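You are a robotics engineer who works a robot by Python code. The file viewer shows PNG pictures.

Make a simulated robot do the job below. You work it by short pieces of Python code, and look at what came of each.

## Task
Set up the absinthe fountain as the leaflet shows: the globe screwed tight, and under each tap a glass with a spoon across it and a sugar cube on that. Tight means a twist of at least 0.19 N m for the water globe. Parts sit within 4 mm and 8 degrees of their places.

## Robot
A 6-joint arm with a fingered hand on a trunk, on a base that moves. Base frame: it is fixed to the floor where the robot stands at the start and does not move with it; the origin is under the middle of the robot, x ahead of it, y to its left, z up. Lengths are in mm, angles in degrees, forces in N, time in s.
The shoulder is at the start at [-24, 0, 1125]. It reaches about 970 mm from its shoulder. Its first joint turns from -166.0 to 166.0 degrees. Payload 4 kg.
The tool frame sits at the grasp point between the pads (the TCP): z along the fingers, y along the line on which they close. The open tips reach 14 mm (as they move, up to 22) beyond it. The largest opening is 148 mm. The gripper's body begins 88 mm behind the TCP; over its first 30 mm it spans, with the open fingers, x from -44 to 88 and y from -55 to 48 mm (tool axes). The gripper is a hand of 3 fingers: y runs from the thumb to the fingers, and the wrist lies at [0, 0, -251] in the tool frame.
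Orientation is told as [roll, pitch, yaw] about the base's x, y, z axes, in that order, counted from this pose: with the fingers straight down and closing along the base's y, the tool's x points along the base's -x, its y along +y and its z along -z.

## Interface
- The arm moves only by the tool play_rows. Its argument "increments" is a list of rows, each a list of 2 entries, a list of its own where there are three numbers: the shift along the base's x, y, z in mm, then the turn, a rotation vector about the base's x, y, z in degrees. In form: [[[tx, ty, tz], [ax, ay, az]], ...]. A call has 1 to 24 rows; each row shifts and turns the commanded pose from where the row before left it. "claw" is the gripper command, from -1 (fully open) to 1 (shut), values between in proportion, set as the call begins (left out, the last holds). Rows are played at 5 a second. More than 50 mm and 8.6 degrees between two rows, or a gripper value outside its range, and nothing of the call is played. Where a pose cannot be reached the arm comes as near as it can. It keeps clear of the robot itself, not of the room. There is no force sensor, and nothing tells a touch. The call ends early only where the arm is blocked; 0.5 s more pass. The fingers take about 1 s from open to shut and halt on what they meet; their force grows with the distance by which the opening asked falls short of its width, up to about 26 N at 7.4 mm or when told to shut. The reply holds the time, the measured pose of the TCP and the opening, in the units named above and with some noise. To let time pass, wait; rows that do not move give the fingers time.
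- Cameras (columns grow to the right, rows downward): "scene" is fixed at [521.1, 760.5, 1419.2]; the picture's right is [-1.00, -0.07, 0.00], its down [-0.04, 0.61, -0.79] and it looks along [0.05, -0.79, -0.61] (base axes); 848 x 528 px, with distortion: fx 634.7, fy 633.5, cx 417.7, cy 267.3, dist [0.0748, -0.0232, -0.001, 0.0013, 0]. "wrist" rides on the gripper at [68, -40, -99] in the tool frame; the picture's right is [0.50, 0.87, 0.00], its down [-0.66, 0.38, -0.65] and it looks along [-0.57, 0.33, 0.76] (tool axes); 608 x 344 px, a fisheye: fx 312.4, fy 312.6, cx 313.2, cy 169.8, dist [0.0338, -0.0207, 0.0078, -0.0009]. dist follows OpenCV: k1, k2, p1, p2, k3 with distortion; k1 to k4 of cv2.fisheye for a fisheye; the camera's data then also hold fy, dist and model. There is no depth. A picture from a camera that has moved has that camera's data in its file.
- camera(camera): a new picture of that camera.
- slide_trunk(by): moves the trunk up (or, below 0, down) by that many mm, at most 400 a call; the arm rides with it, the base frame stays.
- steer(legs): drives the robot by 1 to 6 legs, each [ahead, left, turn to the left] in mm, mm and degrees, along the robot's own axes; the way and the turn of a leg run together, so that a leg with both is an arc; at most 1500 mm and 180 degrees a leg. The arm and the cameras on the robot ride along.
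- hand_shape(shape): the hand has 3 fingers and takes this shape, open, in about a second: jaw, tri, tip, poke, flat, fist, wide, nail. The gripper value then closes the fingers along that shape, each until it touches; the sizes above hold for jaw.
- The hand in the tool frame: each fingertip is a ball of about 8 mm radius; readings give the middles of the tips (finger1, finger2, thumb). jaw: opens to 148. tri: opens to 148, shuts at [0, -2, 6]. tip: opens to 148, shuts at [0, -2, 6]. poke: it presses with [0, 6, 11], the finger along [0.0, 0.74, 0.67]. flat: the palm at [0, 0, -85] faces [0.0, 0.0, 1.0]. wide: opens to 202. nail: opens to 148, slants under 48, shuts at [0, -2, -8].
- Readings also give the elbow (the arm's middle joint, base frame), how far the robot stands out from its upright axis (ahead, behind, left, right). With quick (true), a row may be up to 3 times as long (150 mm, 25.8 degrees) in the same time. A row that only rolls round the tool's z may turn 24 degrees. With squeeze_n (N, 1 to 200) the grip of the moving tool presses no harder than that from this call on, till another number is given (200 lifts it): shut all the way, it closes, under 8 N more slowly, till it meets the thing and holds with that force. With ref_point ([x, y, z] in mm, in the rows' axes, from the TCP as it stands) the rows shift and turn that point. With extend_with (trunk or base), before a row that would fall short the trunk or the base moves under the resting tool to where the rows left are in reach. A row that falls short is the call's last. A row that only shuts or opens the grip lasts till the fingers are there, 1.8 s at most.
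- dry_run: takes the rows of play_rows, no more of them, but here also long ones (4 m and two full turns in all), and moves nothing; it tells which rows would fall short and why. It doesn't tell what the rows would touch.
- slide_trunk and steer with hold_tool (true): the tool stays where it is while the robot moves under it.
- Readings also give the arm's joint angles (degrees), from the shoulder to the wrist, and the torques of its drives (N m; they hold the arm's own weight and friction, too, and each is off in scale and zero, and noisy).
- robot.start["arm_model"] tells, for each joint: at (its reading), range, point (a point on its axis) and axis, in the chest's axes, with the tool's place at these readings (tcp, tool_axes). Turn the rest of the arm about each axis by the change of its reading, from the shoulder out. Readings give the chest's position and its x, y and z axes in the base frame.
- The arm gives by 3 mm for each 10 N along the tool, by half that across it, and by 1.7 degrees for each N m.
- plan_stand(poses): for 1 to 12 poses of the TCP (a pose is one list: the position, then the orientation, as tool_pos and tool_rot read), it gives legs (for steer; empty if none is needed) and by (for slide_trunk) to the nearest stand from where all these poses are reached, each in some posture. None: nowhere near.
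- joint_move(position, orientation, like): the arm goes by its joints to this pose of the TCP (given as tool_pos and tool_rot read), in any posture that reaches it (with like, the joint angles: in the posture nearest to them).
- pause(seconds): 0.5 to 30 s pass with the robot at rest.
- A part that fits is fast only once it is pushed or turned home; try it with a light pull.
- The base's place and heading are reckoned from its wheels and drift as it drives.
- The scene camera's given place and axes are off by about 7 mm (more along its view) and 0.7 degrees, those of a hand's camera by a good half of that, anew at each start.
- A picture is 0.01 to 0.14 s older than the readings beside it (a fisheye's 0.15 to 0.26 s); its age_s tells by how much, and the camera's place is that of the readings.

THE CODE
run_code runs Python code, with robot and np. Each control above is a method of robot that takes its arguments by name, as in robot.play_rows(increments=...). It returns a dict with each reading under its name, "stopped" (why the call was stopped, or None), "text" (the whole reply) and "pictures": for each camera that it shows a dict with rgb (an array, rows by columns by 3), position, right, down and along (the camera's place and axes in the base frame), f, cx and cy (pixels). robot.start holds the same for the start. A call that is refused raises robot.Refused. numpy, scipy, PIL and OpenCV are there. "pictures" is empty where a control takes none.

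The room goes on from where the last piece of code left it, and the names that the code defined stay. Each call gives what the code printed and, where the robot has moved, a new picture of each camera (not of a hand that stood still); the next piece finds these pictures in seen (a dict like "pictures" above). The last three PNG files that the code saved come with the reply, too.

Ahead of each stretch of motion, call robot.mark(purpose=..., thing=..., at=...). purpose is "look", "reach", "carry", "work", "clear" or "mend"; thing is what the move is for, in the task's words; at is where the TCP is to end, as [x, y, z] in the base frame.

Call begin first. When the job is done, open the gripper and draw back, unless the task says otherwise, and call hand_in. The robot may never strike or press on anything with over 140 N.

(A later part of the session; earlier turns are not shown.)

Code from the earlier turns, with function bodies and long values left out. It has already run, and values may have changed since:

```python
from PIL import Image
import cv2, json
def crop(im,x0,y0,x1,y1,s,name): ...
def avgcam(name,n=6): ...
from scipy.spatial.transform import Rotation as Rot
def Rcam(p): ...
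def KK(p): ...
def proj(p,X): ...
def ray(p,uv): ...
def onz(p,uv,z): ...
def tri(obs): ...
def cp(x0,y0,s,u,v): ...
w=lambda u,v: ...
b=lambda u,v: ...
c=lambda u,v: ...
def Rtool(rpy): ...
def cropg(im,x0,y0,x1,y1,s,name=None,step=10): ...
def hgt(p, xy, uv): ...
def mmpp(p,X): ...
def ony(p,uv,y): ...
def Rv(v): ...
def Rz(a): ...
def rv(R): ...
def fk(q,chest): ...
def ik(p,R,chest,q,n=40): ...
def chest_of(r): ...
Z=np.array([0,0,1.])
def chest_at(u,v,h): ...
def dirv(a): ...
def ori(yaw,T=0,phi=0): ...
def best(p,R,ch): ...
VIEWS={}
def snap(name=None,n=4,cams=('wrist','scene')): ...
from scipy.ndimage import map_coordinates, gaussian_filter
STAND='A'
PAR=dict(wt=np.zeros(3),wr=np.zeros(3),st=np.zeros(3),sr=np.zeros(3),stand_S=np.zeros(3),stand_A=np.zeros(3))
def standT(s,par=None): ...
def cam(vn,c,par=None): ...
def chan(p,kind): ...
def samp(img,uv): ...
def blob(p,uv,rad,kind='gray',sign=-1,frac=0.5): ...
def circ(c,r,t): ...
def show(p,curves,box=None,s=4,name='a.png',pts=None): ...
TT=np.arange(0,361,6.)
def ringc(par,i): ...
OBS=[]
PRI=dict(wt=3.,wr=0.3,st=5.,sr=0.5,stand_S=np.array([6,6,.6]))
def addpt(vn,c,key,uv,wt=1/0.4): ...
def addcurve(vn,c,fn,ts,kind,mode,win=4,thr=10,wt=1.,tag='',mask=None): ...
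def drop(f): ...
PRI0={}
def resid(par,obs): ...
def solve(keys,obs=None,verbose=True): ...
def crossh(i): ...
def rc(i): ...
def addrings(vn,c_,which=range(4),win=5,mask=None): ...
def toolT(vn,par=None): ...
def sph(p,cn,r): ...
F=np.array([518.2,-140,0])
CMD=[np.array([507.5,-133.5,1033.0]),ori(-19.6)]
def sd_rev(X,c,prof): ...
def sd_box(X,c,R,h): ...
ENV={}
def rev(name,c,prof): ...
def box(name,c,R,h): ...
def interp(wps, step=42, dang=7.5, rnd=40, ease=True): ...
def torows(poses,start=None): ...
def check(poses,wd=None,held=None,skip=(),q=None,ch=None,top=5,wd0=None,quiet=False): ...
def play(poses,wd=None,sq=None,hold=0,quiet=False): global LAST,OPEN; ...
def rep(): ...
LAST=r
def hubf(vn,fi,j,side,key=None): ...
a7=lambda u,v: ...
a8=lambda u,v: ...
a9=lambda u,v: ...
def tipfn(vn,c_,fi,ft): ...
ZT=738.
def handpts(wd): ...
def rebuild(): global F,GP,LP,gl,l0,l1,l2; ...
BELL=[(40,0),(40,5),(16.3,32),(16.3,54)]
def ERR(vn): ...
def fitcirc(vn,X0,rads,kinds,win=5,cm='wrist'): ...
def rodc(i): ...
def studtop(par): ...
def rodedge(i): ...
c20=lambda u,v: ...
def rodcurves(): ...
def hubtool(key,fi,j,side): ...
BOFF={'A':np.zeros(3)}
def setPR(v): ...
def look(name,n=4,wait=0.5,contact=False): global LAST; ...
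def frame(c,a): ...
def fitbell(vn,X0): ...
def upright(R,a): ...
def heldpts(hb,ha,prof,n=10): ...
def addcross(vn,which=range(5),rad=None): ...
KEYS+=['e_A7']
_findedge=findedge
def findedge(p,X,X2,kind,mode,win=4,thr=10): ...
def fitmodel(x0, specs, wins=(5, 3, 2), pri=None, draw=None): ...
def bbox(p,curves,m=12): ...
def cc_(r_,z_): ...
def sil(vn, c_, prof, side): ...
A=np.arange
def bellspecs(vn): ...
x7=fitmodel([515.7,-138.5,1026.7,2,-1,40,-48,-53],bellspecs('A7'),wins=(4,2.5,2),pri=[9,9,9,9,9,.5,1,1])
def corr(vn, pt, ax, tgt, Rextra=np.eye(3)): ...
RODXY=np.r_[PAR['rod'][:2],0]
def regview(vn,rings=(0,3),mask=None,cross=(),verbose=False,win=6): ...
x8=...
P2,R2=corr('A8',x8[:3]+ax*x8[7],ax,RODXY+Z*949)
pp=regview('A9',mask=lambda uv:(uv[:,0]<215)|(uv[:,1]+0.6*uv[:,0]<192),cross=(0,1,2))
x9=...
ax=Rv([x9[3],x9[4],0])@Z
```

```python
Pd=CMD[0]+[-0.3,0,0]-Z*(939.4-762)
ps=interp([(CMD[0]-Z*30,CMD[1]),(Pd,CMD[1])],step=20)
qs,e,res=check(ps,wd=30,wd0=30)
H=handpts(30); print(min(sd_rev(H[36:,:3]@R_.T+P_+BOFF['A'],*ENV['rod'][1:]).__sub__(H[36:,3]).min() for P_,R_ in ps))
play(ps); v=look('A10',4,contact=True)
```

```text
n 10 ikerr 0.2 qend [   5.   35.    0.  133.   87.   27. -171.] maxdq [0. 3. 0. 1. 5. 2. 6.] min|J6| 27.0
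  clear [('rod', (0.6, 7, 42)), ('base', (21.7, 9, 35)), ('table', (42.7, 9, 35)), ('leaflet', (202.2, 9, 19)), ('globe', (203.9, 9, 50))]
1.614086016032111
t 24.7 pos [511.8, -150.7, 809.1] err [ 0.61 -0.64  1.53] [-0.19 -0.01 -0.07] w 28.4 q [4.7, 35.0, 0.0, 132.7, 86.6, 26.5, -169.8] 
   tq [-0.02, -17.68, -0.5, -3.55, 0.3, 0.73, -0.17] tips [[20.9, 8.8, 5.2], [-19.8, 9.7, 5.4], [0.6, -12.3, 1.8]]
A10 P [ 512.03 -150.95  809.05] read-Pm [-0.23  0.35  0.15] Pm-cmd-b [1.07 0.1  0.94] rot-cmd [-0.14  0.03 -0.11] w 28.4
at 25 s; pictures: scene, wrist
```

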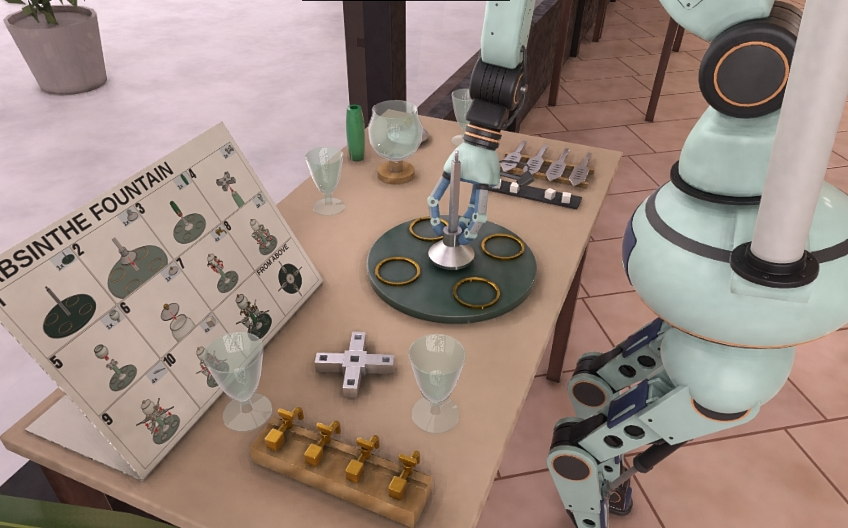

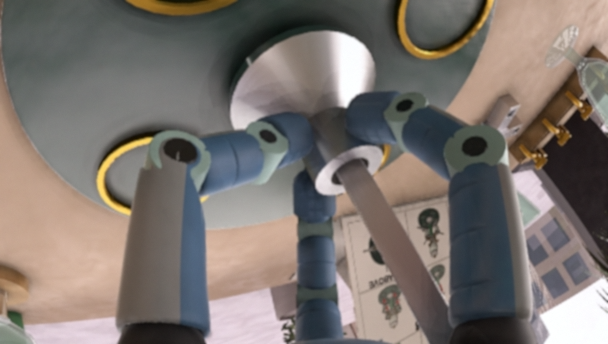

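```python
PAR['rim']=np.array([150.,754])
n0=len(OBS); pts={}
for vn,c_,ts,mask in [('A0','wrist',A(-60,100,6),None),('A8','wrist',A(-110,10,5),lambda uv:uv[:,0]<225),('A10','wrist',A(-110,-40,4),lambda uv:uv[:,0]<110),('A0','scene',A(190,360,8),None)]:
    pts[vn,c_]=addcurve(vn,c_,lambda par,t:circ([*par['base'][:2],par['rim'][1]],par['rim'][0],t),ts,'gold',0,4,5,1.,'rim',mask)
solve(['rim'],OBS[n0:]); del OBS[n0:]
def about(c,dR,P,R): return c+dR@(P-c),dR@R
for a in (0,-4,4):
    Pn,Rn=about(RODXY-BOFF['A'],Rz(a),CMD[0]-Z*11,CMD[1]); print(a); check([(Pn,Rn)],30,wd0=30,top=2)
```

```text
rim [147.42 753.1 ] +- [0.48 0.68]
rms [('A10w', 'rim', 0.79), ('A0s', 'rim', 1.0)]
0
n 1 ikerr 9.0 qend [   5.   37.    0.  132.   90.   27. -172.] maxdq [0. 2. 0. 1. 3. 0. 2.] min|J6| 26.0
  clear [('rod', (0.7, 0, 42)), ('base', (10.7, 0, 35))]
-4
n 1 ikerr 23.3 qend [   4.   37.    0.  134.   97.   26. -172.] maxdq [ 0.  2.  0.  1. 10.  0.  2.] min|J6| 26.0
  clear [('rod', (0.7, 0, 42)), ('base', (10.7, 0, 35))]
4
n 1 ikerr 0.0 qend [   5.   37.    0.  131.   84.   27. -171.] maxdq [0. 3. 0. 2. 3. 0. 1.] min|J6| 26.0
  clear [('rod', (0.7, 0, 42)), ('base', (10.7, 0, 35))]
at 25 s; pictures: none, as the robot has not moved
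```

```python
c0=RODXY-BOFF['A']; P_,R_=CMD
ps=[about(c0,Rz(a),P_-Z*dz,R_) for a,dz in((3,5),(6,9),(6,11))]
check(ps,30,wd0=30,top=2)
play(ps); v=look('A11',4,contact=True)
x=fitmodel([*RODXY[:2],808.5],[('A11','wrist',lambda x,t:circ(x,16.26,t),A(0,360,12),'rgb',0,6,lambda uv:(uv[:,1]<165)|(uv[:,0]<340)),('A11','wrist',lambda x,t:circ(x-Z*48.3,39.9,t),A(100,270,7),'gray',0,4,None),('A11','scene',lambda x,t:circ(x-Z*48.3,39.9,t),A(5,180,10),'gray',0,6,None)])
ZB=753.5
rev('bell',[*F[:2],ZB],BELL); rev('base',[*F[:2],ZT],[(148,0),(148,20)])
rebuild(); rev('bell',[*F[:2],ZB],BELL)
for T in (6,10):
  for C in (141,155):
    Rc=ori(C-210.5,T,144); Pc=PAR['col']-Z*14-Rc@[0,0,6]; print(T,C); q,e=best(Pc,Rc,chest_of(LAST)); check([(Pc+Z*30,Rc),(Pc,Rc)],56,wd0=56,q=q,top=3)
```

```text
n 3 ikerr 0.2 qend [   5.   38.    0.  130.   80.   27. -170.] maxdq [0. 1. 0. 1. 4. 0. 1.] min|J6| 26.0
  clear [('rod', (0.7, 2, 42)), ('base', (10.7, 2, 35))]
t 26.1 pos [513.9, -150.5, 799.6] err [1.47 0.19 3.03] [-0.05  0.02  0.03] w 28.4 q [4.7, 37.1, 0.0, 129.9, 79.1, 27.2, -168.2] 
   tq [0.27, -15.15, -0.61, -4.06, 0.35, 0.22, -0.11] tips [[20.9, 8.8, 5.2], [-19.8, 9.7, 5.4], [-0.2, -11.9, 1.6]]
A11 P [ 513.29 -151.13  799.45] read-Pm [0.61 0.63 0.15] Pm-cmd-b [1.08 0.54 2.34] rot-cmd [-0.05  0.02  0.03] w 28.4
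tmp [ 518.31 -139.01  808.48] +- [0.09 0.08 0.1 ]
rms []
{'A': array([ 767.09, -322.12,  740.  ]), 'B': array([ 495.3 , -634.64,  740.  ]), 'C': array([532.28, 193.39, 740.  ]), 'D': array([784.84, 205.33, 740.  ])} [ 643.42 -454.66  754.  ] [ 630.6  -642.71  746.  ] [734.37 -78.73 738.  ] [882.89 311.07 738.  ] [ 873.12 -128.48 1002.38]
6 141
n 2 ikerr 0.0 qend [ 16.  69.   0.  33.   2.  65. -57.] maxdq [0. 3. 0. 0. 0. 2. 0.] min|J6| 65.0
  clear [('col', (10.7, 1, 35)), ('globe', (36.2, 1, 65)), ('table', (94.5, 1, 35))]
6 155
n 2 ikerr 0.0 qend [ 16.  69.   0.  33.   2.  65. -71.] maxdq [0. 3. 0. 0. 0. 2. 0.] min|J6| 65.0
  clear [('col', (10.6, 1, 11)), ('globe', (24.6, 1, 5)), ('table', (94.1, 1, 11))]
10 141
n 2 ikerr 0.0 qend [ 16.  63.   0.  45.   2.  54. -57.] maxdq [0. 3. 0. 0. 0. 2. 0.] min|J6| 54.0
  clear [('col', (10.5, 1, 35)), ('globe', (29.0, 1, 65)), ('table', (93.0, 1, 35))]
10 155
n 2 ikerr 0.0 qend [ 16.  63.   0.  45.   2.  54. -71.] maxdq [0. 3. 0. 0. 0. 2. 0.] min|J6| 54.0
  clear [('col', (10.3, 1, 11)), ('globe', (22.3, 1, 4)), ('table', (92.4, 1, 11))]
at 27 s; pictures: scene, wrist
```

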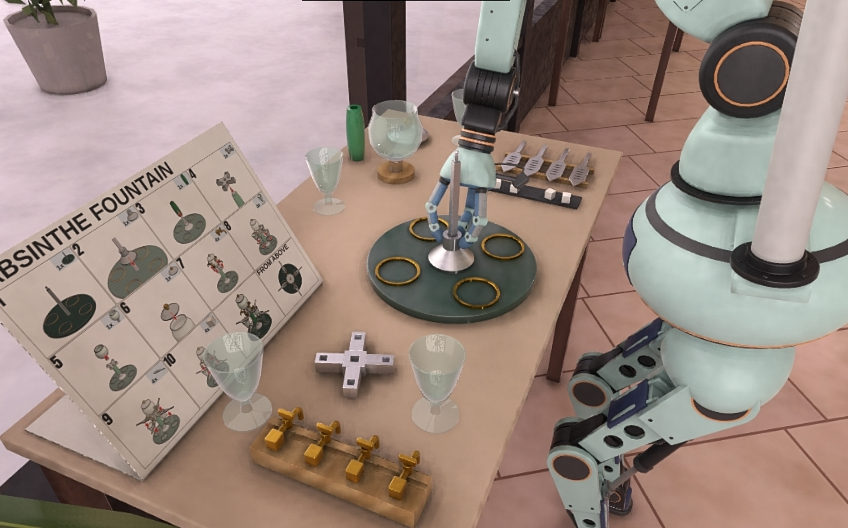

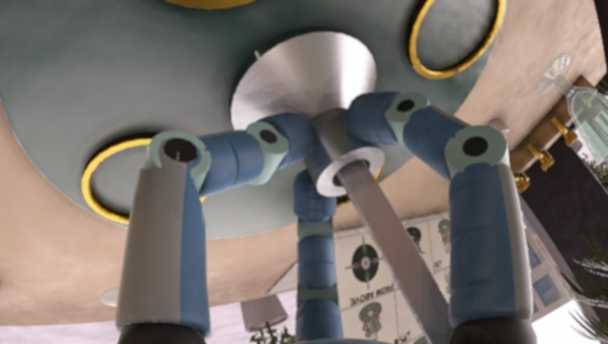

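```python
Rc=ori(141-210.5,6,144); Pc=PAR['col']-Z*14-Rc@[0,0,6]-BOFF['A']
P_,R_=CMD; back=P_+dirv(246)*45+Z*40
ps=interp([(back,R_),(back+[30,-50,110],Rz(-10)@ori(-24,22,240)),([660,-440,985],ori(-55,10,170)),(Pc+Z*55,Rc)],rnd=70)
check(ps,58,wd0=58)
robot.mark(purpose='clear',thing='bell foot',at=back.tolist())
play([],58,hold=1,quiet=True); play(ps[:3],quiet=True) if False else None
robot.mark(purpose='reach',thing='green column',at=Pc.tolist())
play(ps); v=look('B1')
C0=PAR['col']; show(cam('B1','wrist'),[circ(C0,15,TT),circ(C0,8.6,TT)],[0,0,608,344],3)
```

```text
n 15 ikerr 0.2 qend [ 16.  64.   0.  33.   2.  69. -57.] maxdq [ 4. 10.  0. 16. 10.  7. 11.] min|J6| 27.0
  clear [('bell', (9.6, 0, 23)), ('rod', (16.0, 0, 23)), ('base', (19.5, 0, 35)), ('globe', (27.8, 12, 35)), ('col', (35.0, 14, 35))]
t 31.5 pos [739.5, -532.8, 905.7] err [ 0.66 -0.18  0.27] [ 0.05  0.15 -0.17] w 59.8 q [16.3, 64.8, 0.0, 32.2, 2.2, 69.8, -56.6] 
   tq [0.3, -25.38, -0.8, -8.59, -0.06, 0.13, -0.03] tips [[31.5, 18.9, 5.1], [-31.5, 17.9, 5.8], [0.5, -36.8, 4.9]]
B1 P [ 738.86 -533.18  905.79] read-Pm [ 0.73 -0.11 -0.22] Pm-cmd-b [ 0.35  0.61 -0.25] rot-cmd [ 0.05 -0.09 -0.23] w 59.8
at 32 s; pictures: scene, wrist, a.png
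```

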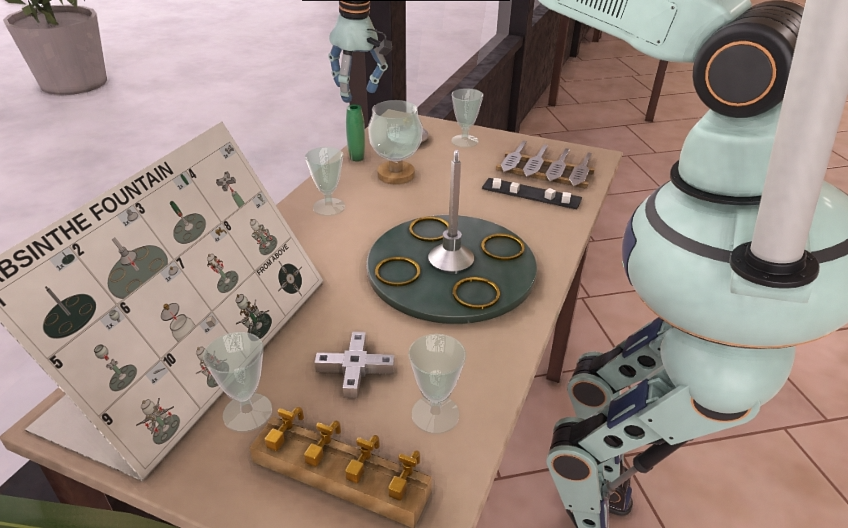

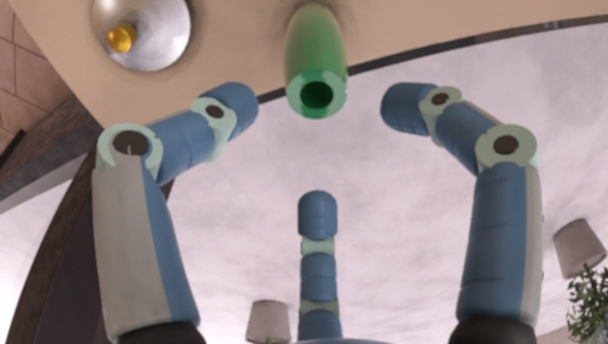

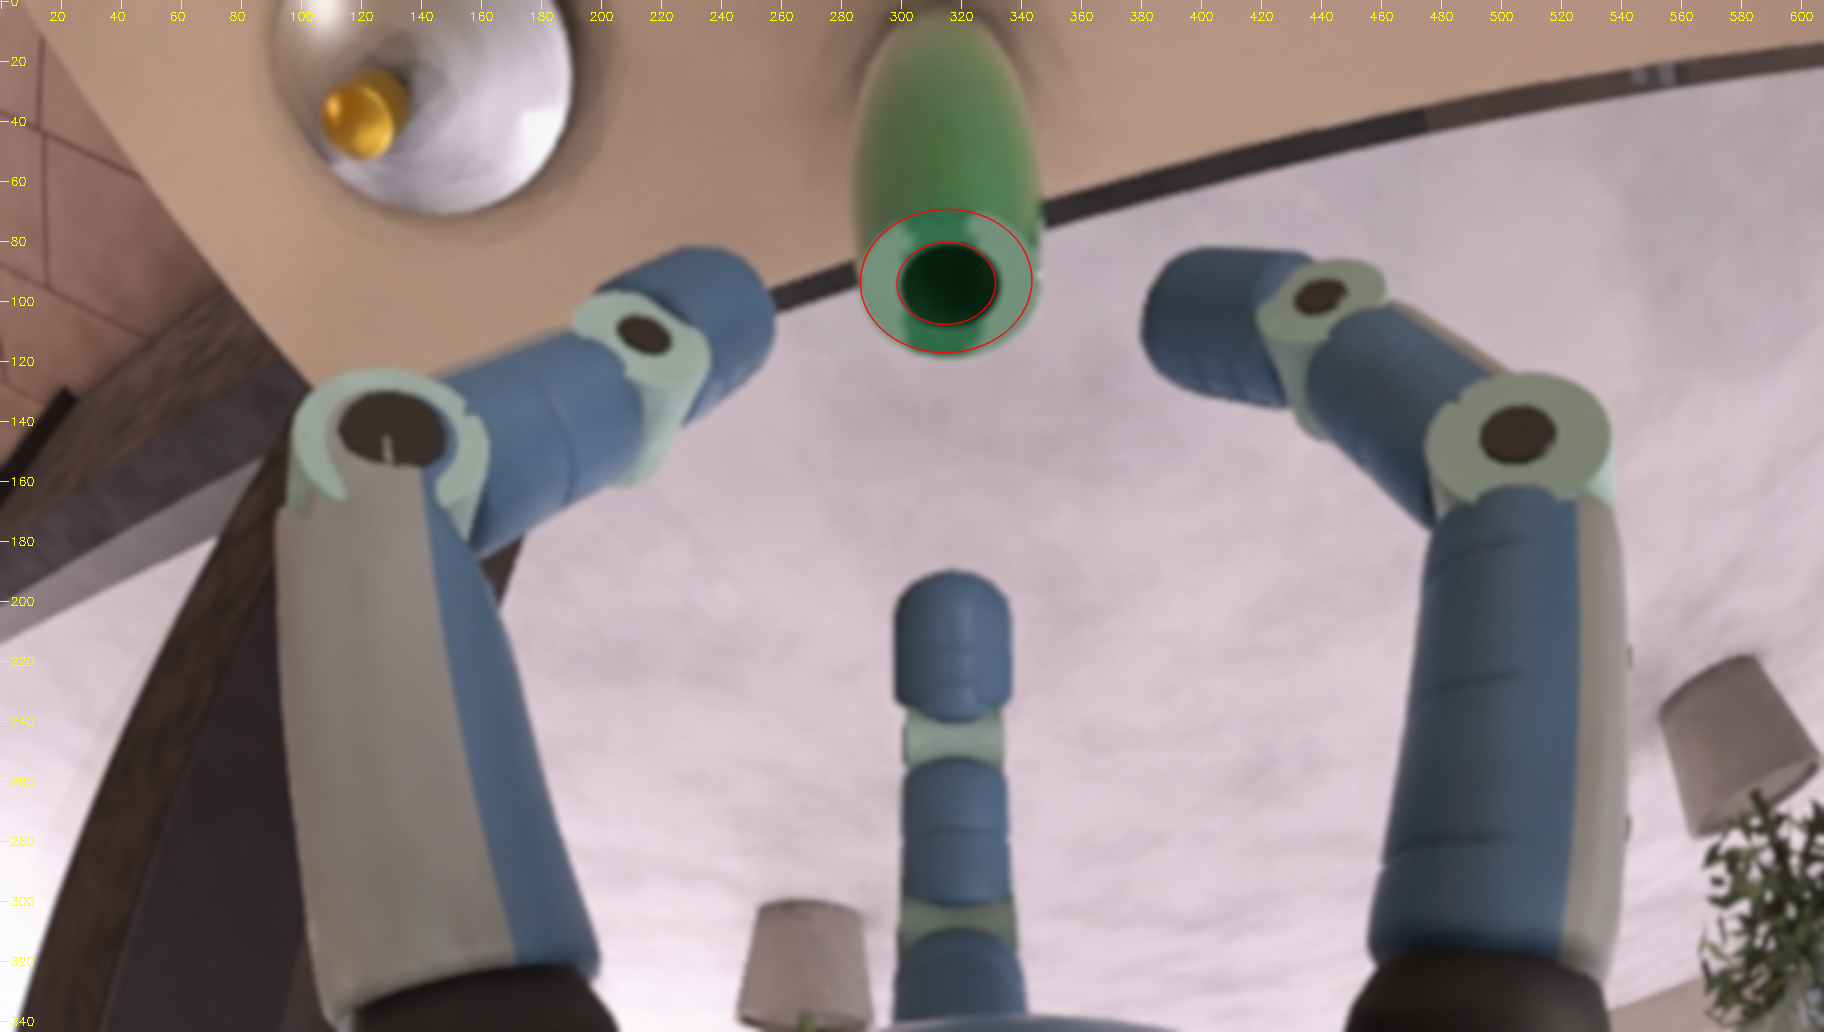

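```python
addcurve('B1','wrist',lambda par,t:circ(par['col'],par['bellr'][1],t),np.arange(0,360,20),'gray',0,4,8,1.,'colin')
KEYS+=['e_B1']; solve(['col','e_B1'],[o for o in OBS if o[6] in('col','colin')])
C0=PAR['col'].copy()
def colprof(x): 
    z=np.linspace(-x[7],0,41); return np.c_[x[5]+(x[6]-x[5])*np.sin(np.pi*(-z/x[7])),z]
def colspecs(vn,scene=True,wr=A(-62,-3,5.),sr=A(-112,-5,6.),sv=None):
    S=[(vn,'wrist',cc_(8.6,0),A(0,360,15),'gray',0,8,None),(vn,'wrist',cc_(lambda x:x[5],0),A(0,360,15),'rgb',0,6,None)]
    for sd in(1,-1):
        S.append((vn,'wrist',lambda x,t,sd=sd:sil(vn,'wrist',colprof(x),sd)(x,t),wr,'green',0,2,None))
        if scene: S.append((sv or vn,'scene',lambda x,t,sd=sd:sil(sv or vn,'scene',colprof(x),sd)(x,t),sr,'green',0,4,None))
    return S
xc=fitmodel([*C0,0,0,15.5,20.5,120],colspecs('B1',sv='A0')+[('A0','scene',cc_(8.6,0),A(0,360,30),'gray',0,8,None),('A0','scene',cc_(lambda x:x[5],lambda x:-x[7]),A(30,150,15),'green',0,4,None)],wins=(3,2,2),pri=[9,9,9,.01,.01,2,2,9])
```

```text
col [ 739.39 -533.65  859.33] +- [0.56 0.65 0.76]
e_B1 [-0.26 -0.06 -0.14 -0.    0.   -0.  ] +- [0.37 0.42 0.42 0.06 0.06 0.06]
rms []
tmp [ 739.42 -533.51  859.34    0.     -0.     15.64   19.66  119.6 ] +- [0.15 0.13 0.3  0.01 0.01 0.07 0.1  0.55]
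rms [('B1w', 'tmp', 0.46), ('B1w', 'tmp', 0.8), ('B1w', 'tmp', 0.78)]
at 32 s; pictures: fit.png
```

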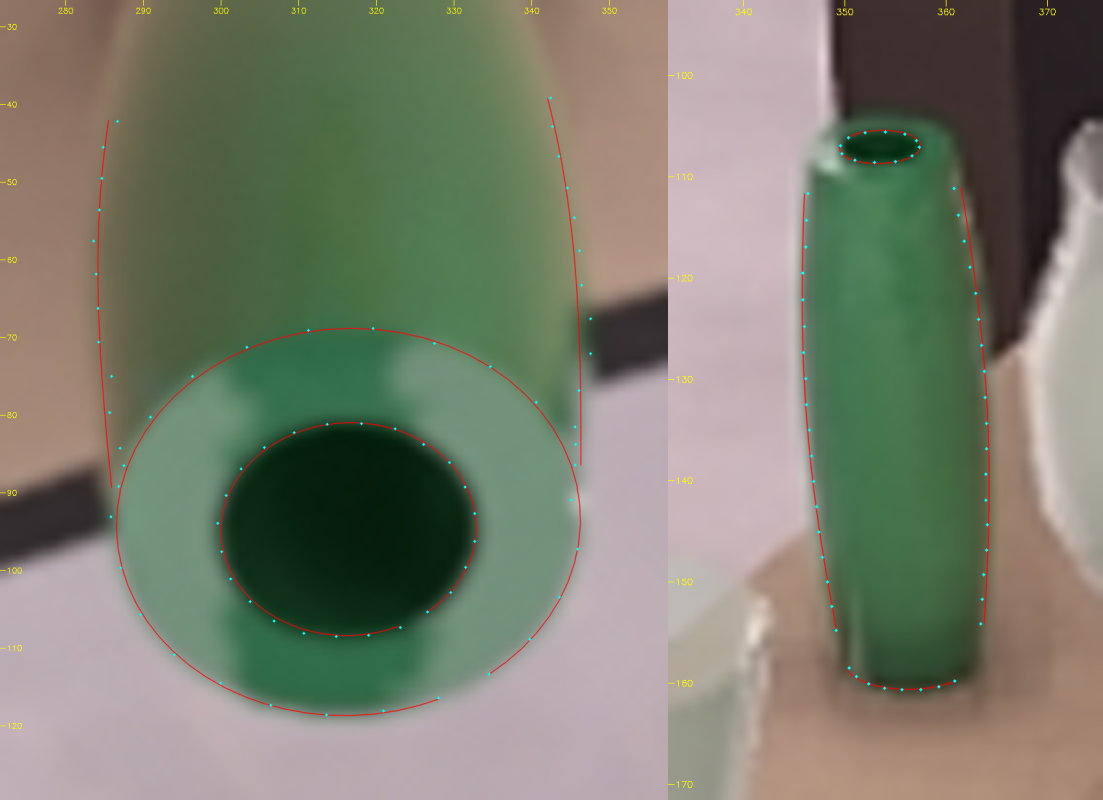

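```python
ZT=739.4
def goto(vn,P,R):
    # commanded pose that puts the true tool at world pose P,R, by the offset seen in view vn
    P0,R0_=toolT(vn); c0,cR=VIEWS[vn]['cmd']; Rs,ts=standT(STAND)
    return c0+Rs.T@(P-P0), Rs.T@R
Pg,Rg=goto('B1',xc[:3]-Z*20-Rc@[0,0,6],Rc)
ps=interp([(Pg,Rg)],step=25); check(ps,58,wd0=58,top=3)
play(ps); play([],0,sq=18,hold=2); v=look('B2',wait=0,contact=True)
x2=fitmodel([*xc[:3],0,0,*xc[5:]],colspecs('B2',wr=A(-70,-35,4.),sr=A(-112,-45,6.)),wins=(3,2,2),pri=[9,9,9,5,5,.05,.05,.01])
```

```text
n 4 ikerr 0.3 qend [ 16.  69.   0.  33.   2.  64. -57.] maxdq [0. 2. 0. 1. 0. 2. 0.] min|J6| 64.0
  clear [('col', (10.3, 3, 35)), ('globe', (30.3, 3, 65)), ('table', (88.6, 3, 35))]
t 33.2 pos [739.3, -531.1, 846.0] err [0.15 1.42 0.91] [-0.1  -0.02 -0.16] w 59.8 q [16.0, 69.7, 0.0, 32.2, 2.2, 64.8, -56.6] 
   tq [0.81, -26.64, 0.0, -8.16, 0.08, -0.1, -0.1] tips [[31.5, 18.9, 5.1], [-32.1, 18.1, 5.5], [0.5, -36.8, 4.9]]
t 35.1 pos [738.9, -531.1, 846.1] err [-0.25  1.42  1.01] [-0.01  0.02 -0.16] w 34.2 q [16.0, 69.7, 0.0, 32.2, 2.2, 64.9, -56.6] 
   tq [0.5, -25.89, 0.02, -8.46, 0.12, -0.05, -0.11] tips [[21.2, 13.3, 5.0], [-19.2, 12.1, 5.2], [1.2, -24.2, 5.5]]
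B2 P [ 738.82 -531.84  845.89] read-Pm [0.08 0.74 0.21] Pm-cmd-b [-0.1   1.66  0.26] rot-cmd [-0.03 -0.   -0.17] w 34.2
tmp [ 738.65 -530.09  859.74   -1.62   -0.6    15.64   19.66  119.6 ] +- [0.18 0.13 0.2  0.14 0.15 0.04 0.04 0.01]
rms [('B2w', 'tmp', 0.45), ('B2w', 'tmp', 0.92), ('B2w', 'tmp', 0.58)]
at 35 s; pictures: scene, wrist, fit.png
```

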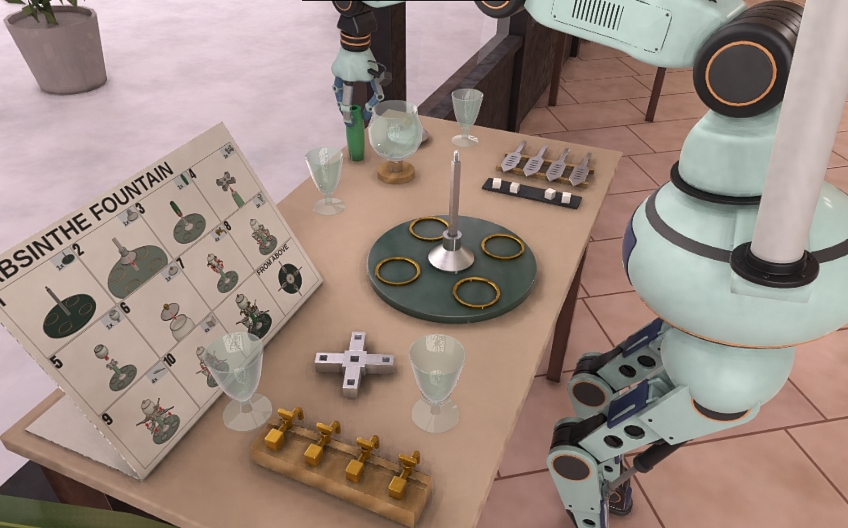

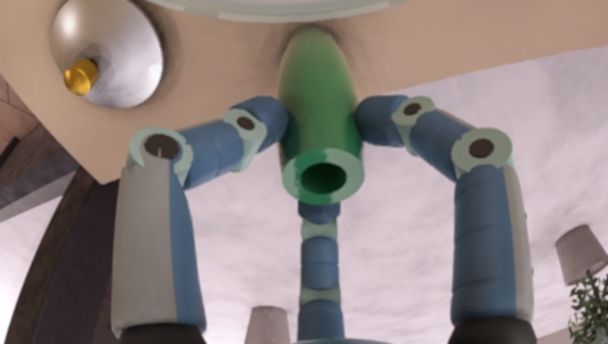

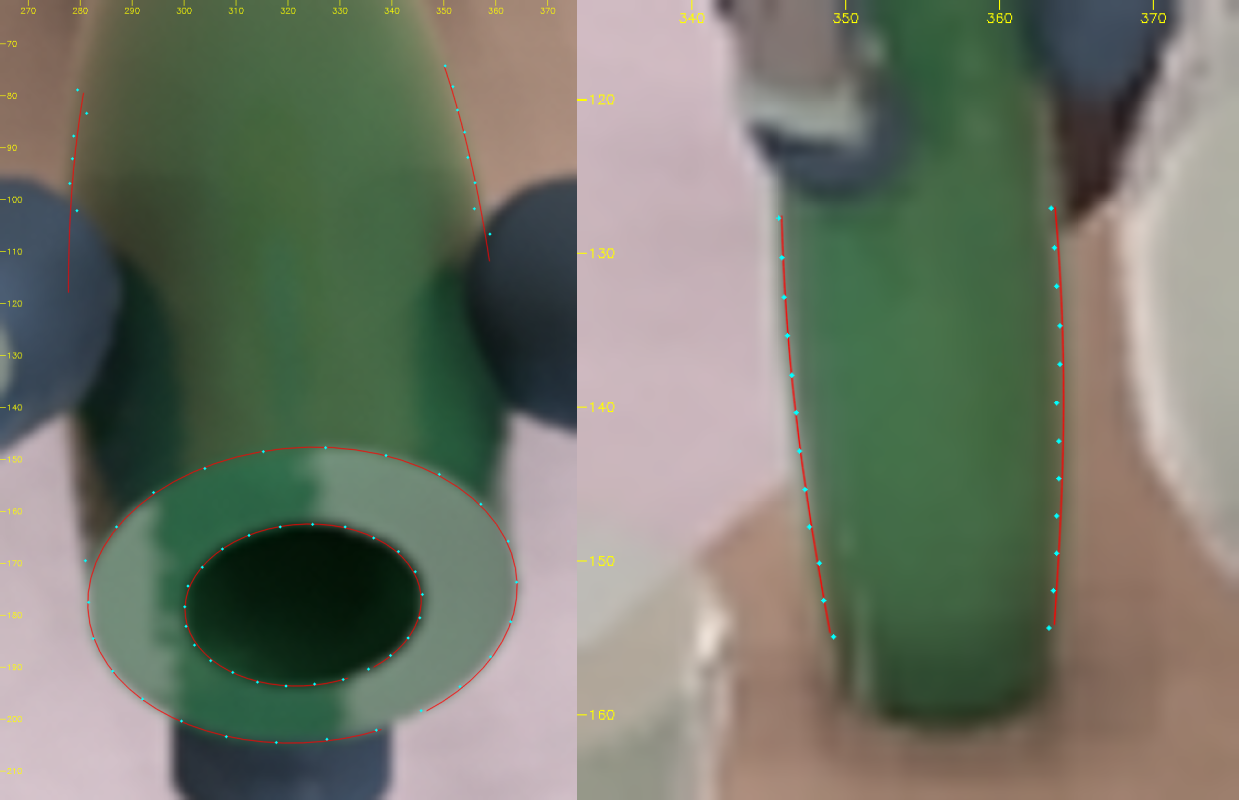

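```python
P,R=toolT('B2'); axw=Rv([x2[3],x2[4],0])@Z; hb=R.T@(x2[:3]-axw*119.6-P); ha=R.T@axw
COL=[(16,0),(18.8,30),(20,60),(18.8,90),(16,120)]
R1=upright(Rz(39)@R,ha); P1=RODXY+Z*973-R1@hb-BOFF['A']
del ENV['col']
ps=interp([(CMD[0]+[0,8,95],CMD[1]),([722,-470,1035],Rz(5)@CMD[1]),(P1+[45,-70,22],Rz(-6)@R1),(P1,R1)],rnd=70)
check(ps,held=heldpts(hb,ha,COL),wd=34,wd0=34)
robot.mark(purpose='carry',thing='green column',at=(P1-Z*164).tolist())
play(ps); v=look('B3',6)
P,R=toolT('B3'); a_=R@ha; t0=P+R@hb+a_*119.6
show(cam('B3','wrist'),rodcurves()+[circ(ringc(PAR,i),PAR['base'][5],TT) for i in range(4)]+[circ(t0,15.6,TT)],[100,0,520,240],4,'a.png')
show(cam('B3','scene'),rodcurves()+[circ(t0,15.6,TT),circ(t0-a_*119.6,15.6,TT)],[405,30,525,190],8,'b.png')
```

```text
n 16 ikerr 0.0 qend [-14.  -4.   0. 123.  -0.  50. -65.] maxdq [ 4.  6.  0. 10.  1.  3.  2.] min|J6| 50.0
  clear [('rod', (11.1, 14, 75)), ('table', (23.0, 0, 76)), ('globe', (24.3, 4, 77)), ('stand', (67.9, 0, 76)), ('lid', (92.7, 0, 69))]
t 38.8 pos [520.4, -139.4, 1077.6] err [ 1.72  0.12 -0.56] [-0.2  -0.11  0.01] w 33.6 q [-14.2, -4.1, 0.0, 122.3, -0.5, 49.9, -64.7] 
   tq [-0.41, -9.95, -0.38, -8.27, 0.18, 0.09, -0.12] tips [[20.0, 11.6, 4.0], [-18.6, 11.4, 4.8], [0.4, -21.4, 5.3]]
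B3 P [ 519.28 -140.08 1077.36] read-Pm [0.76 0.3  0.82] Pm-cmd-b [ 1.18  0.61 -1.92] rot-cmd [ 0.02 -0.03 -0.03] w 33.8
at 39 s; pictures: scene, wrist, a.png, b.png
```

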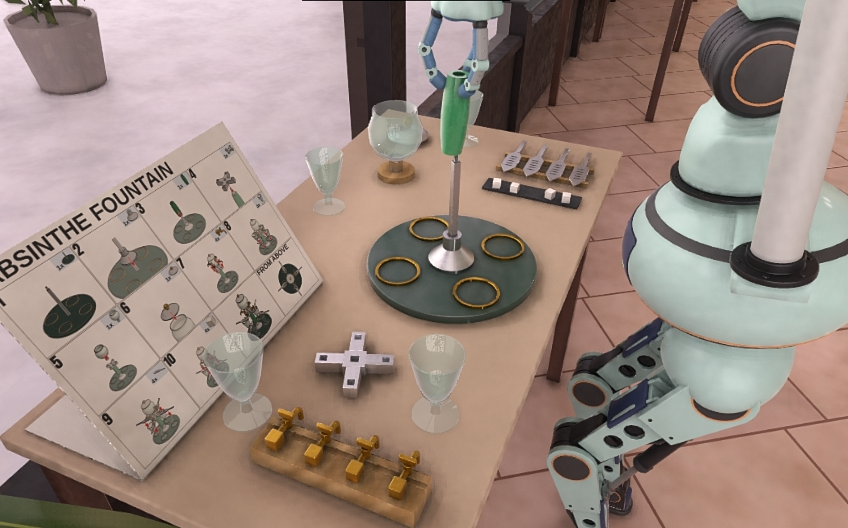

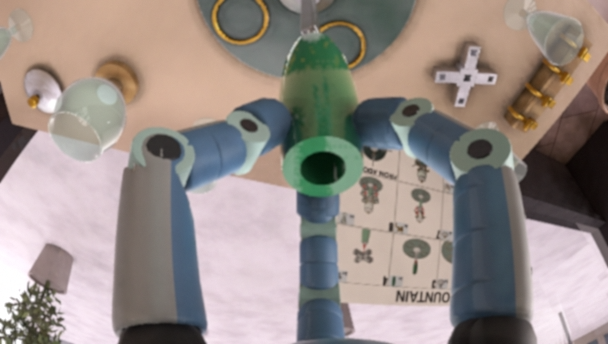

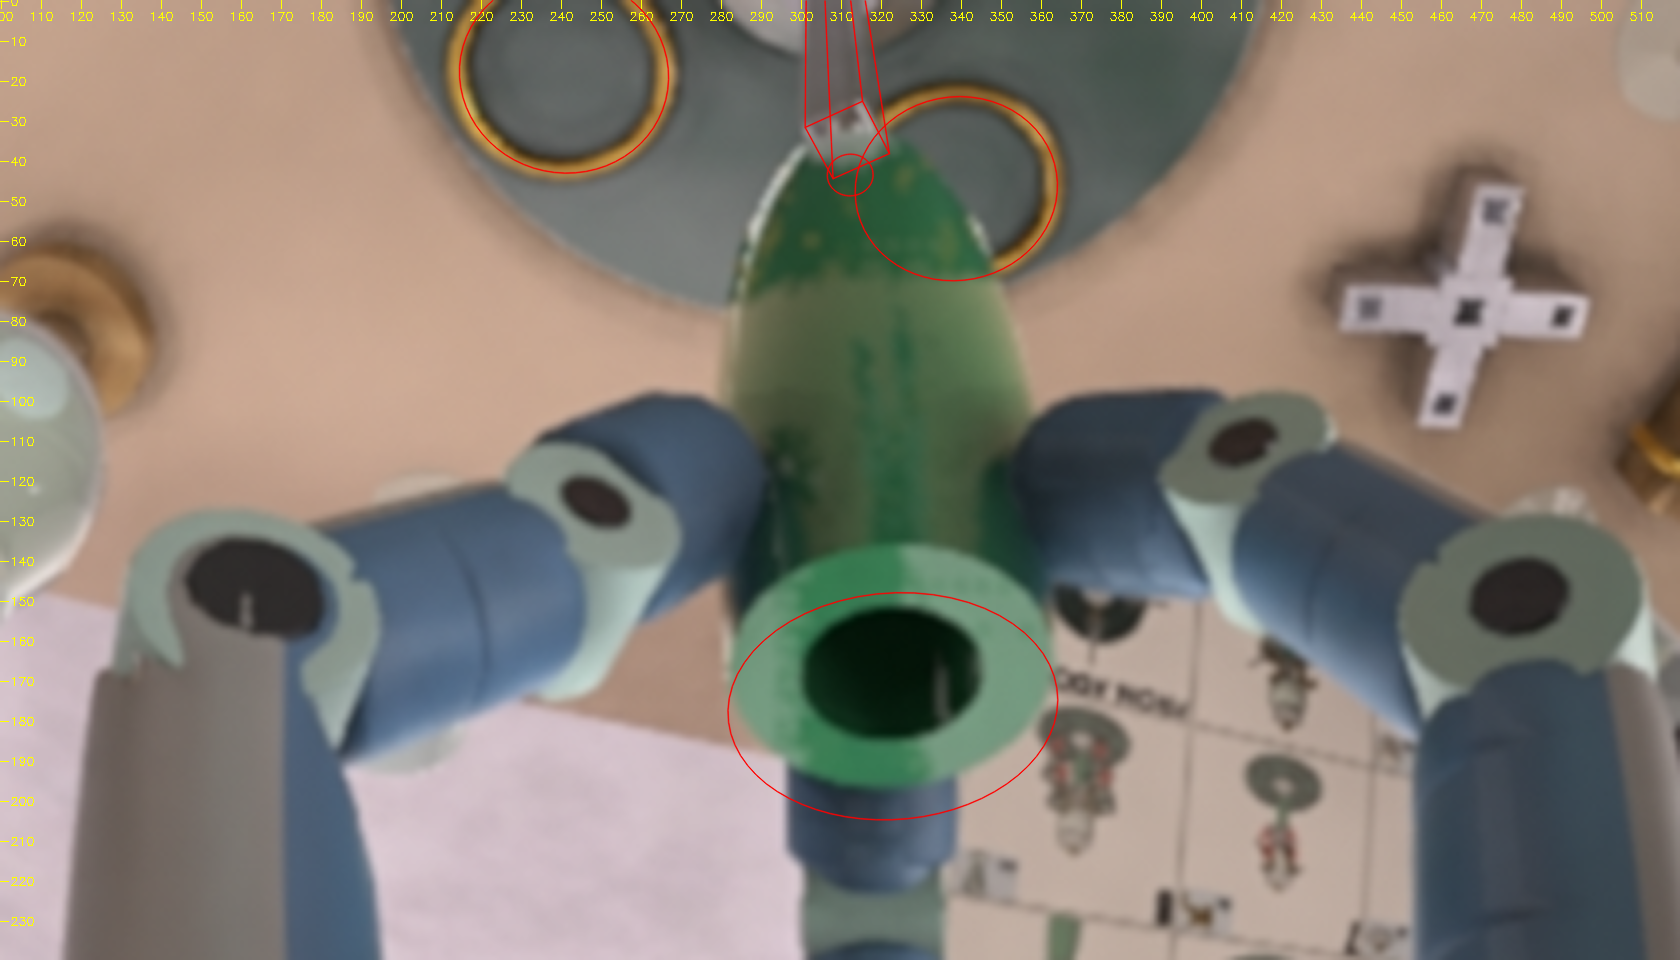

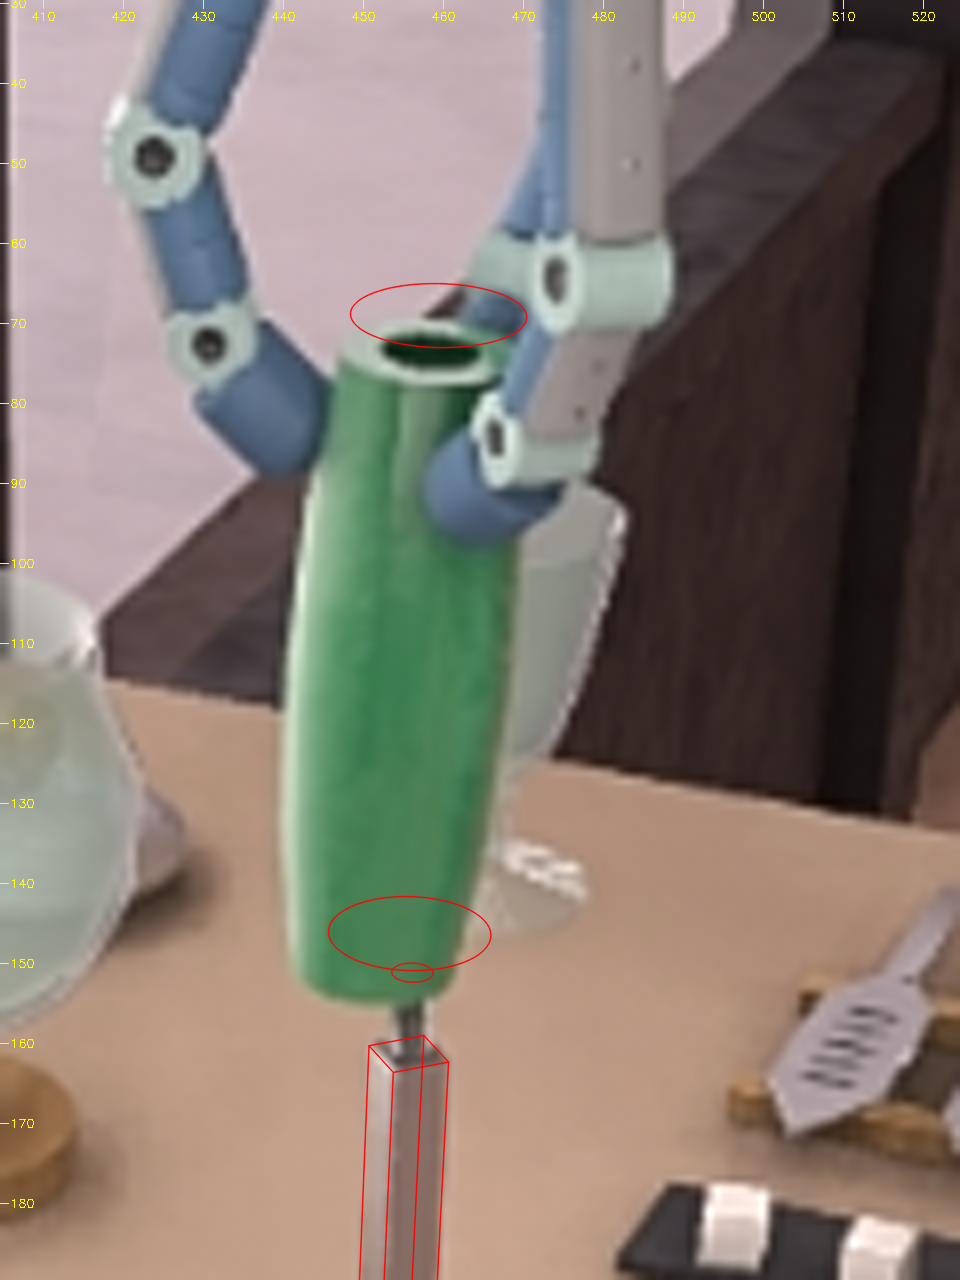

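```python
pp=regview('B3',mask=lambda uv:(uv[:,0]<280)|(uv[:,0]>335)&(uv[:,1]<62),cross=(0,1,2,3,4))
def colspecs2(vn,wr=A(-100,-38,5.),sr=A(-114,-40,6.)):
    S=[(vn,'wrist',cc_(8.6,0),A(0,360,15),'gray',0,8,None),(vn,'wrist',cc_(15.7,0),A(0,360,15),'rgb',0,6,None),(vn,'scene',cc_(8.6,0),A(0,360,30),'gray',0,8,None),(vn,'scene',cc_(15.7,-119.6),A(30,155,12),'green',0,4,None)]
    for sd in(1,-1):
        S.append((vn,'wrist',lambda x,t,sd=sd:sil(vn,'wrist',colprof(x),sd)(x,t),wr,'rgb',0,4,None))
        S.append((vn,'scene',lambda x,t,sd=sd:sil(vn,'scene',colprof(x),sd)(x,t),sr,'green',0,4,None))
    return S
t1=tri([(cam('B3','wrist'),cp(100,0,4,892,672)),(cam('B3','scene'),cp(405,30,8,432,351))]); print(t1)
x3=fitmodel([*t1[0],0,-1.5,15.8,19.8,119.6],colspecs2('B3'),wins=(4,2.5,2),pri=[9,9,9,5,5,.2,.2,.01],draw=rodcurves())
ax=Rv([x3[3],x3[4],0])@Z; print('bottom',x3[:3]-ax*119.6,'rod',PAR['rod'][:4])
```

```text
e_B3 [ 0.51  0.48  0.07  0.03 -0.05  0.03] +- [0.32 0.32 0.36 0.05 0.05 0.05]
rms []
(array([ 519.21, -138.34, 1085.03]), [array([ 0. , -0.1]), array([-0., -0.])])
tmp [ 519.23 -138.43 1085.53    1.     -3.44   15.82   19.66  119.6 ] +- [0.12 0.05 0.12 0.07 0.11 0.17 0.08 0.01]
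rms [('B3w', 'tmp', 0.46), ('B3w', 'tmp', 1.1), ('B3w', 'tmp', 0.67)]
bottom [ 526.41 -136.35  966.16] rod [ 517.59 -139.47  945.62  963.09]
at 39 s; pictures: fit.png
```

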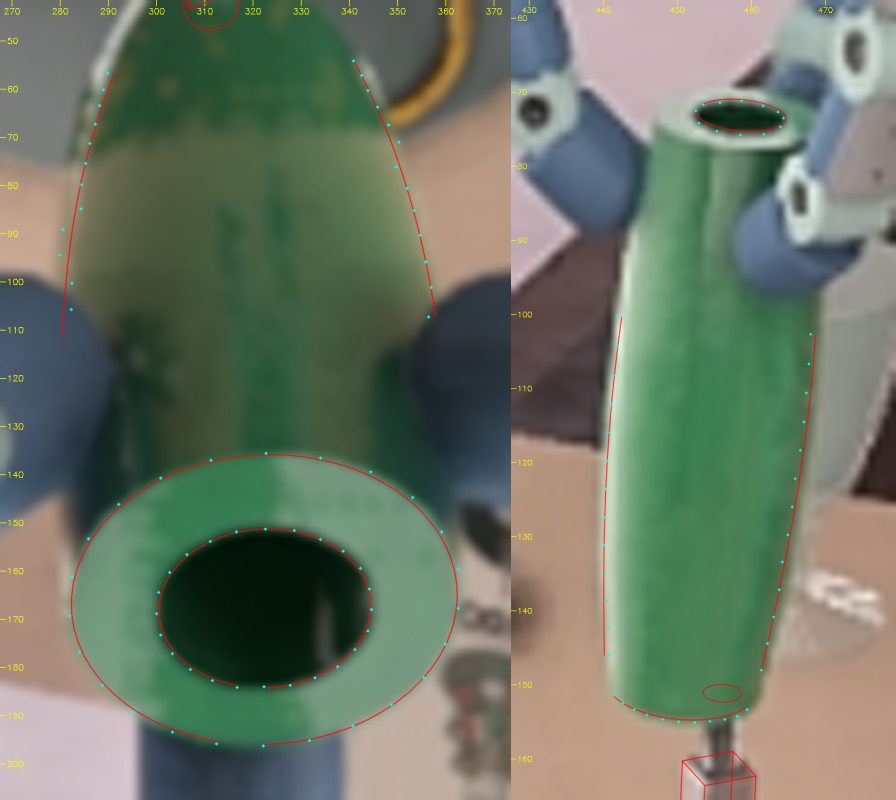

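```python
P2,R2=corr('B3',x3[:3]-ax*119.6+[.3,0,0],ax,RODXY+Z*951)
mid=Rot.from_matrix([CMD[1],R2]).mean().as_matrix()
play([((P2+Z*18+CMD[0])/2+Z*1,mid),(P2+Z*17,R2),(P2+Z*11,R2),(P2+Z*4,R2),(P2,R2)]); v=look('B4',6)
pp=regview('B4',mask=lambda uv:(uv[:,0]<280)|(uv[:,0]>340)&(uv[:,1]<62),cross=(0,1,2,3,4))
def colspecs2(vn,wr=A(-100,-38,5.),sr=A(-114,-40,6.)):
    S=[(vn,'wrist',cc_(8.6,0),A(0,360,15),'gray',0,8,None),(vn,'wrist',cc_(15.7,0),A(0,360,15),'rgb',0,6,None),(vn,'scene',cc_(8.6,0),A(0,360,30),'gray',0,8,None),(vn,'scene',cc_(15.7,-119.6),A(30,155,12),'green',0,4,None)]
    for sd in(1,-1):
        S.append((vn,'wrist',lambda x,t,sd=sd:sil(vn,'wrist',colprof(x),sd)(x,t),wr,'rgb',0,4,None))
        S.append((vn,'scene',lambda x,t,sd=sd:sil(vn,'scene',colprof(x),sd)(x,t),sr,'red',0,4,None))
    return S
x4=fitmodel([*(RODXY+Z*1070.3),0,0,15.8,19.8,119.6],colspecs2('B4'),wins=(5,2.5,2),pri=[9,9,9,5,5,.2,.2,.01],draw=rodcurves())
ax=Rv([x4[3],x4[4],0])@Z; print('bottom',x4[:3]-ax*119.6,'rod',PAR['rod'][:4])
```

```text
t 40.7 pos [517.2, -142.1, 1063.5] err [ 0.94 -1.4   0.25] [ 0.02 -0.18  0.02] w 34.1 q [-14.5, -1.4, 0.0, 121.5, -2.2, 51.3, -63.2] 
   tq [-0.96, -11.6, -0.46, -8.3, -0.06, 0.14, 0.01] tips [[20.1, 13.1, 3.4], [-17.7, 10.9, 5.0], [0.4, -21.4, 5.3]]
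B4 P [ 516.79 -141.61 1063.84] read-Pm [ 0.19 -0.42 -0.07] Pm-cmd-b [1.08 0.1  0.07] rot-cmd [-0.07 -0.17 -0.17] w 34.1
e_B4 [ 0.48  0.24 -0.12 -0.02 -0.03  0.08] +- [0.3  0.31 0.35 0.05 0.05 0.05]
rms []
tmp [ 517.1  -139.56 1072.28   -1.11    0.85   15.91   20.38  119.6 ] +- [0.13 0.05 0.14 0.07 0.12 0.17 0.08 0.01]
rms [('B4w', 'tmp', 0.52), ('B4s', 'tmp', 0.66), ('B4s', 'tmp', 0.73), ('B4w', 'tmp', 1.04), ('B4w', 'tmp', 0.92), ('B4s', 'tmp', 0.79)]
bottom [ 515.33 -141.89  952.72] rod [ 517.59 -139.47  945.62  963.09]
at 41 s; pictures: scene, wrist, fit.png
```

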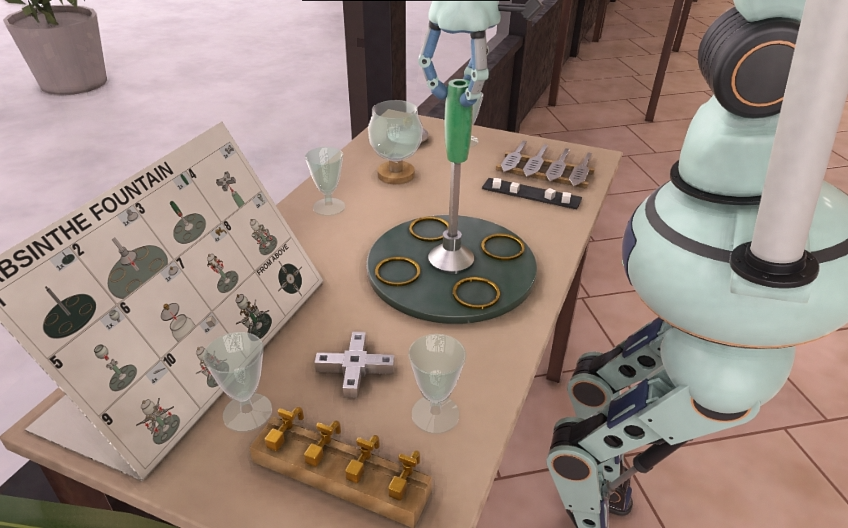

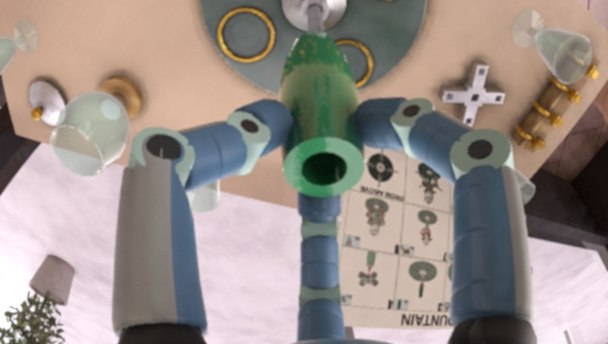

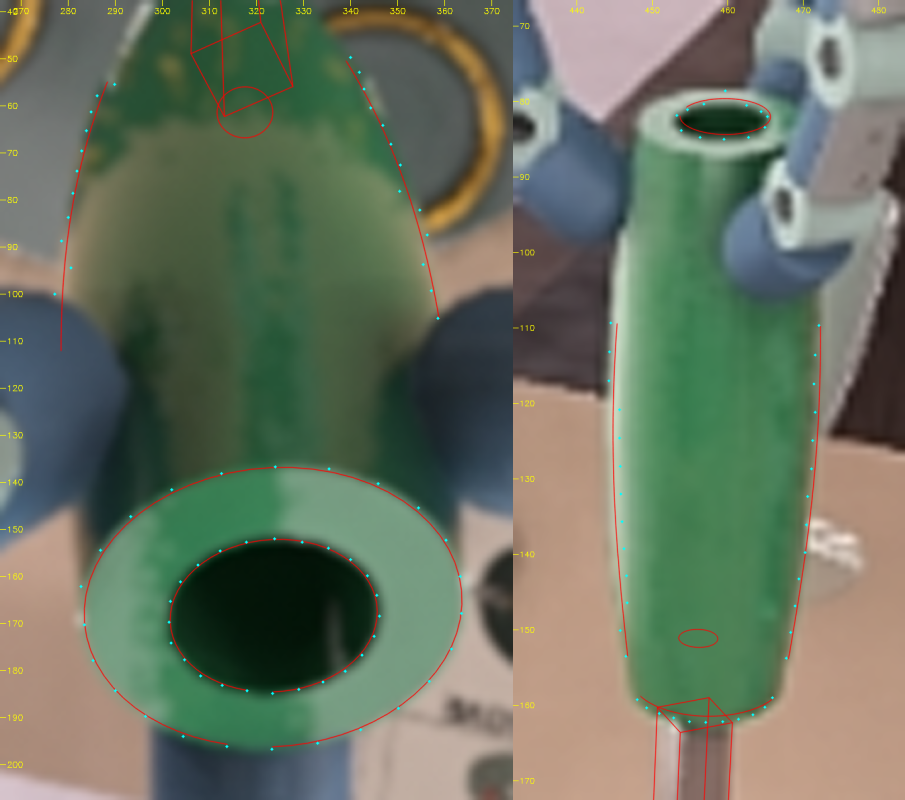

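```python
f=frame(x4[:3],x4[3:5])
a=show(cam('B4','wrist'),rodcurves()+[f(16,-119.6,TT),f(8.6,-119.6,TT)],[280,10,355,85],11,None); b_=cropg(cam('B4','wrist')['rgb'],280,10,355,85,11); Image.fromarray(np.hstack([a,b_])).save('a.png')
a=show(cam('B4','scene'),rodcurves()+[f(16,-119.6,TT),f(8.6,-119.6,TT)],[435,135,480,180],16,None); b_=cropg(cam('B4','scene')['rgb'],435,135,480,180,16); Image.fromarray(np.hstack([a,b_])).save('b.png')
```

```text
at 41 s; pictures: a.png, b.png
```

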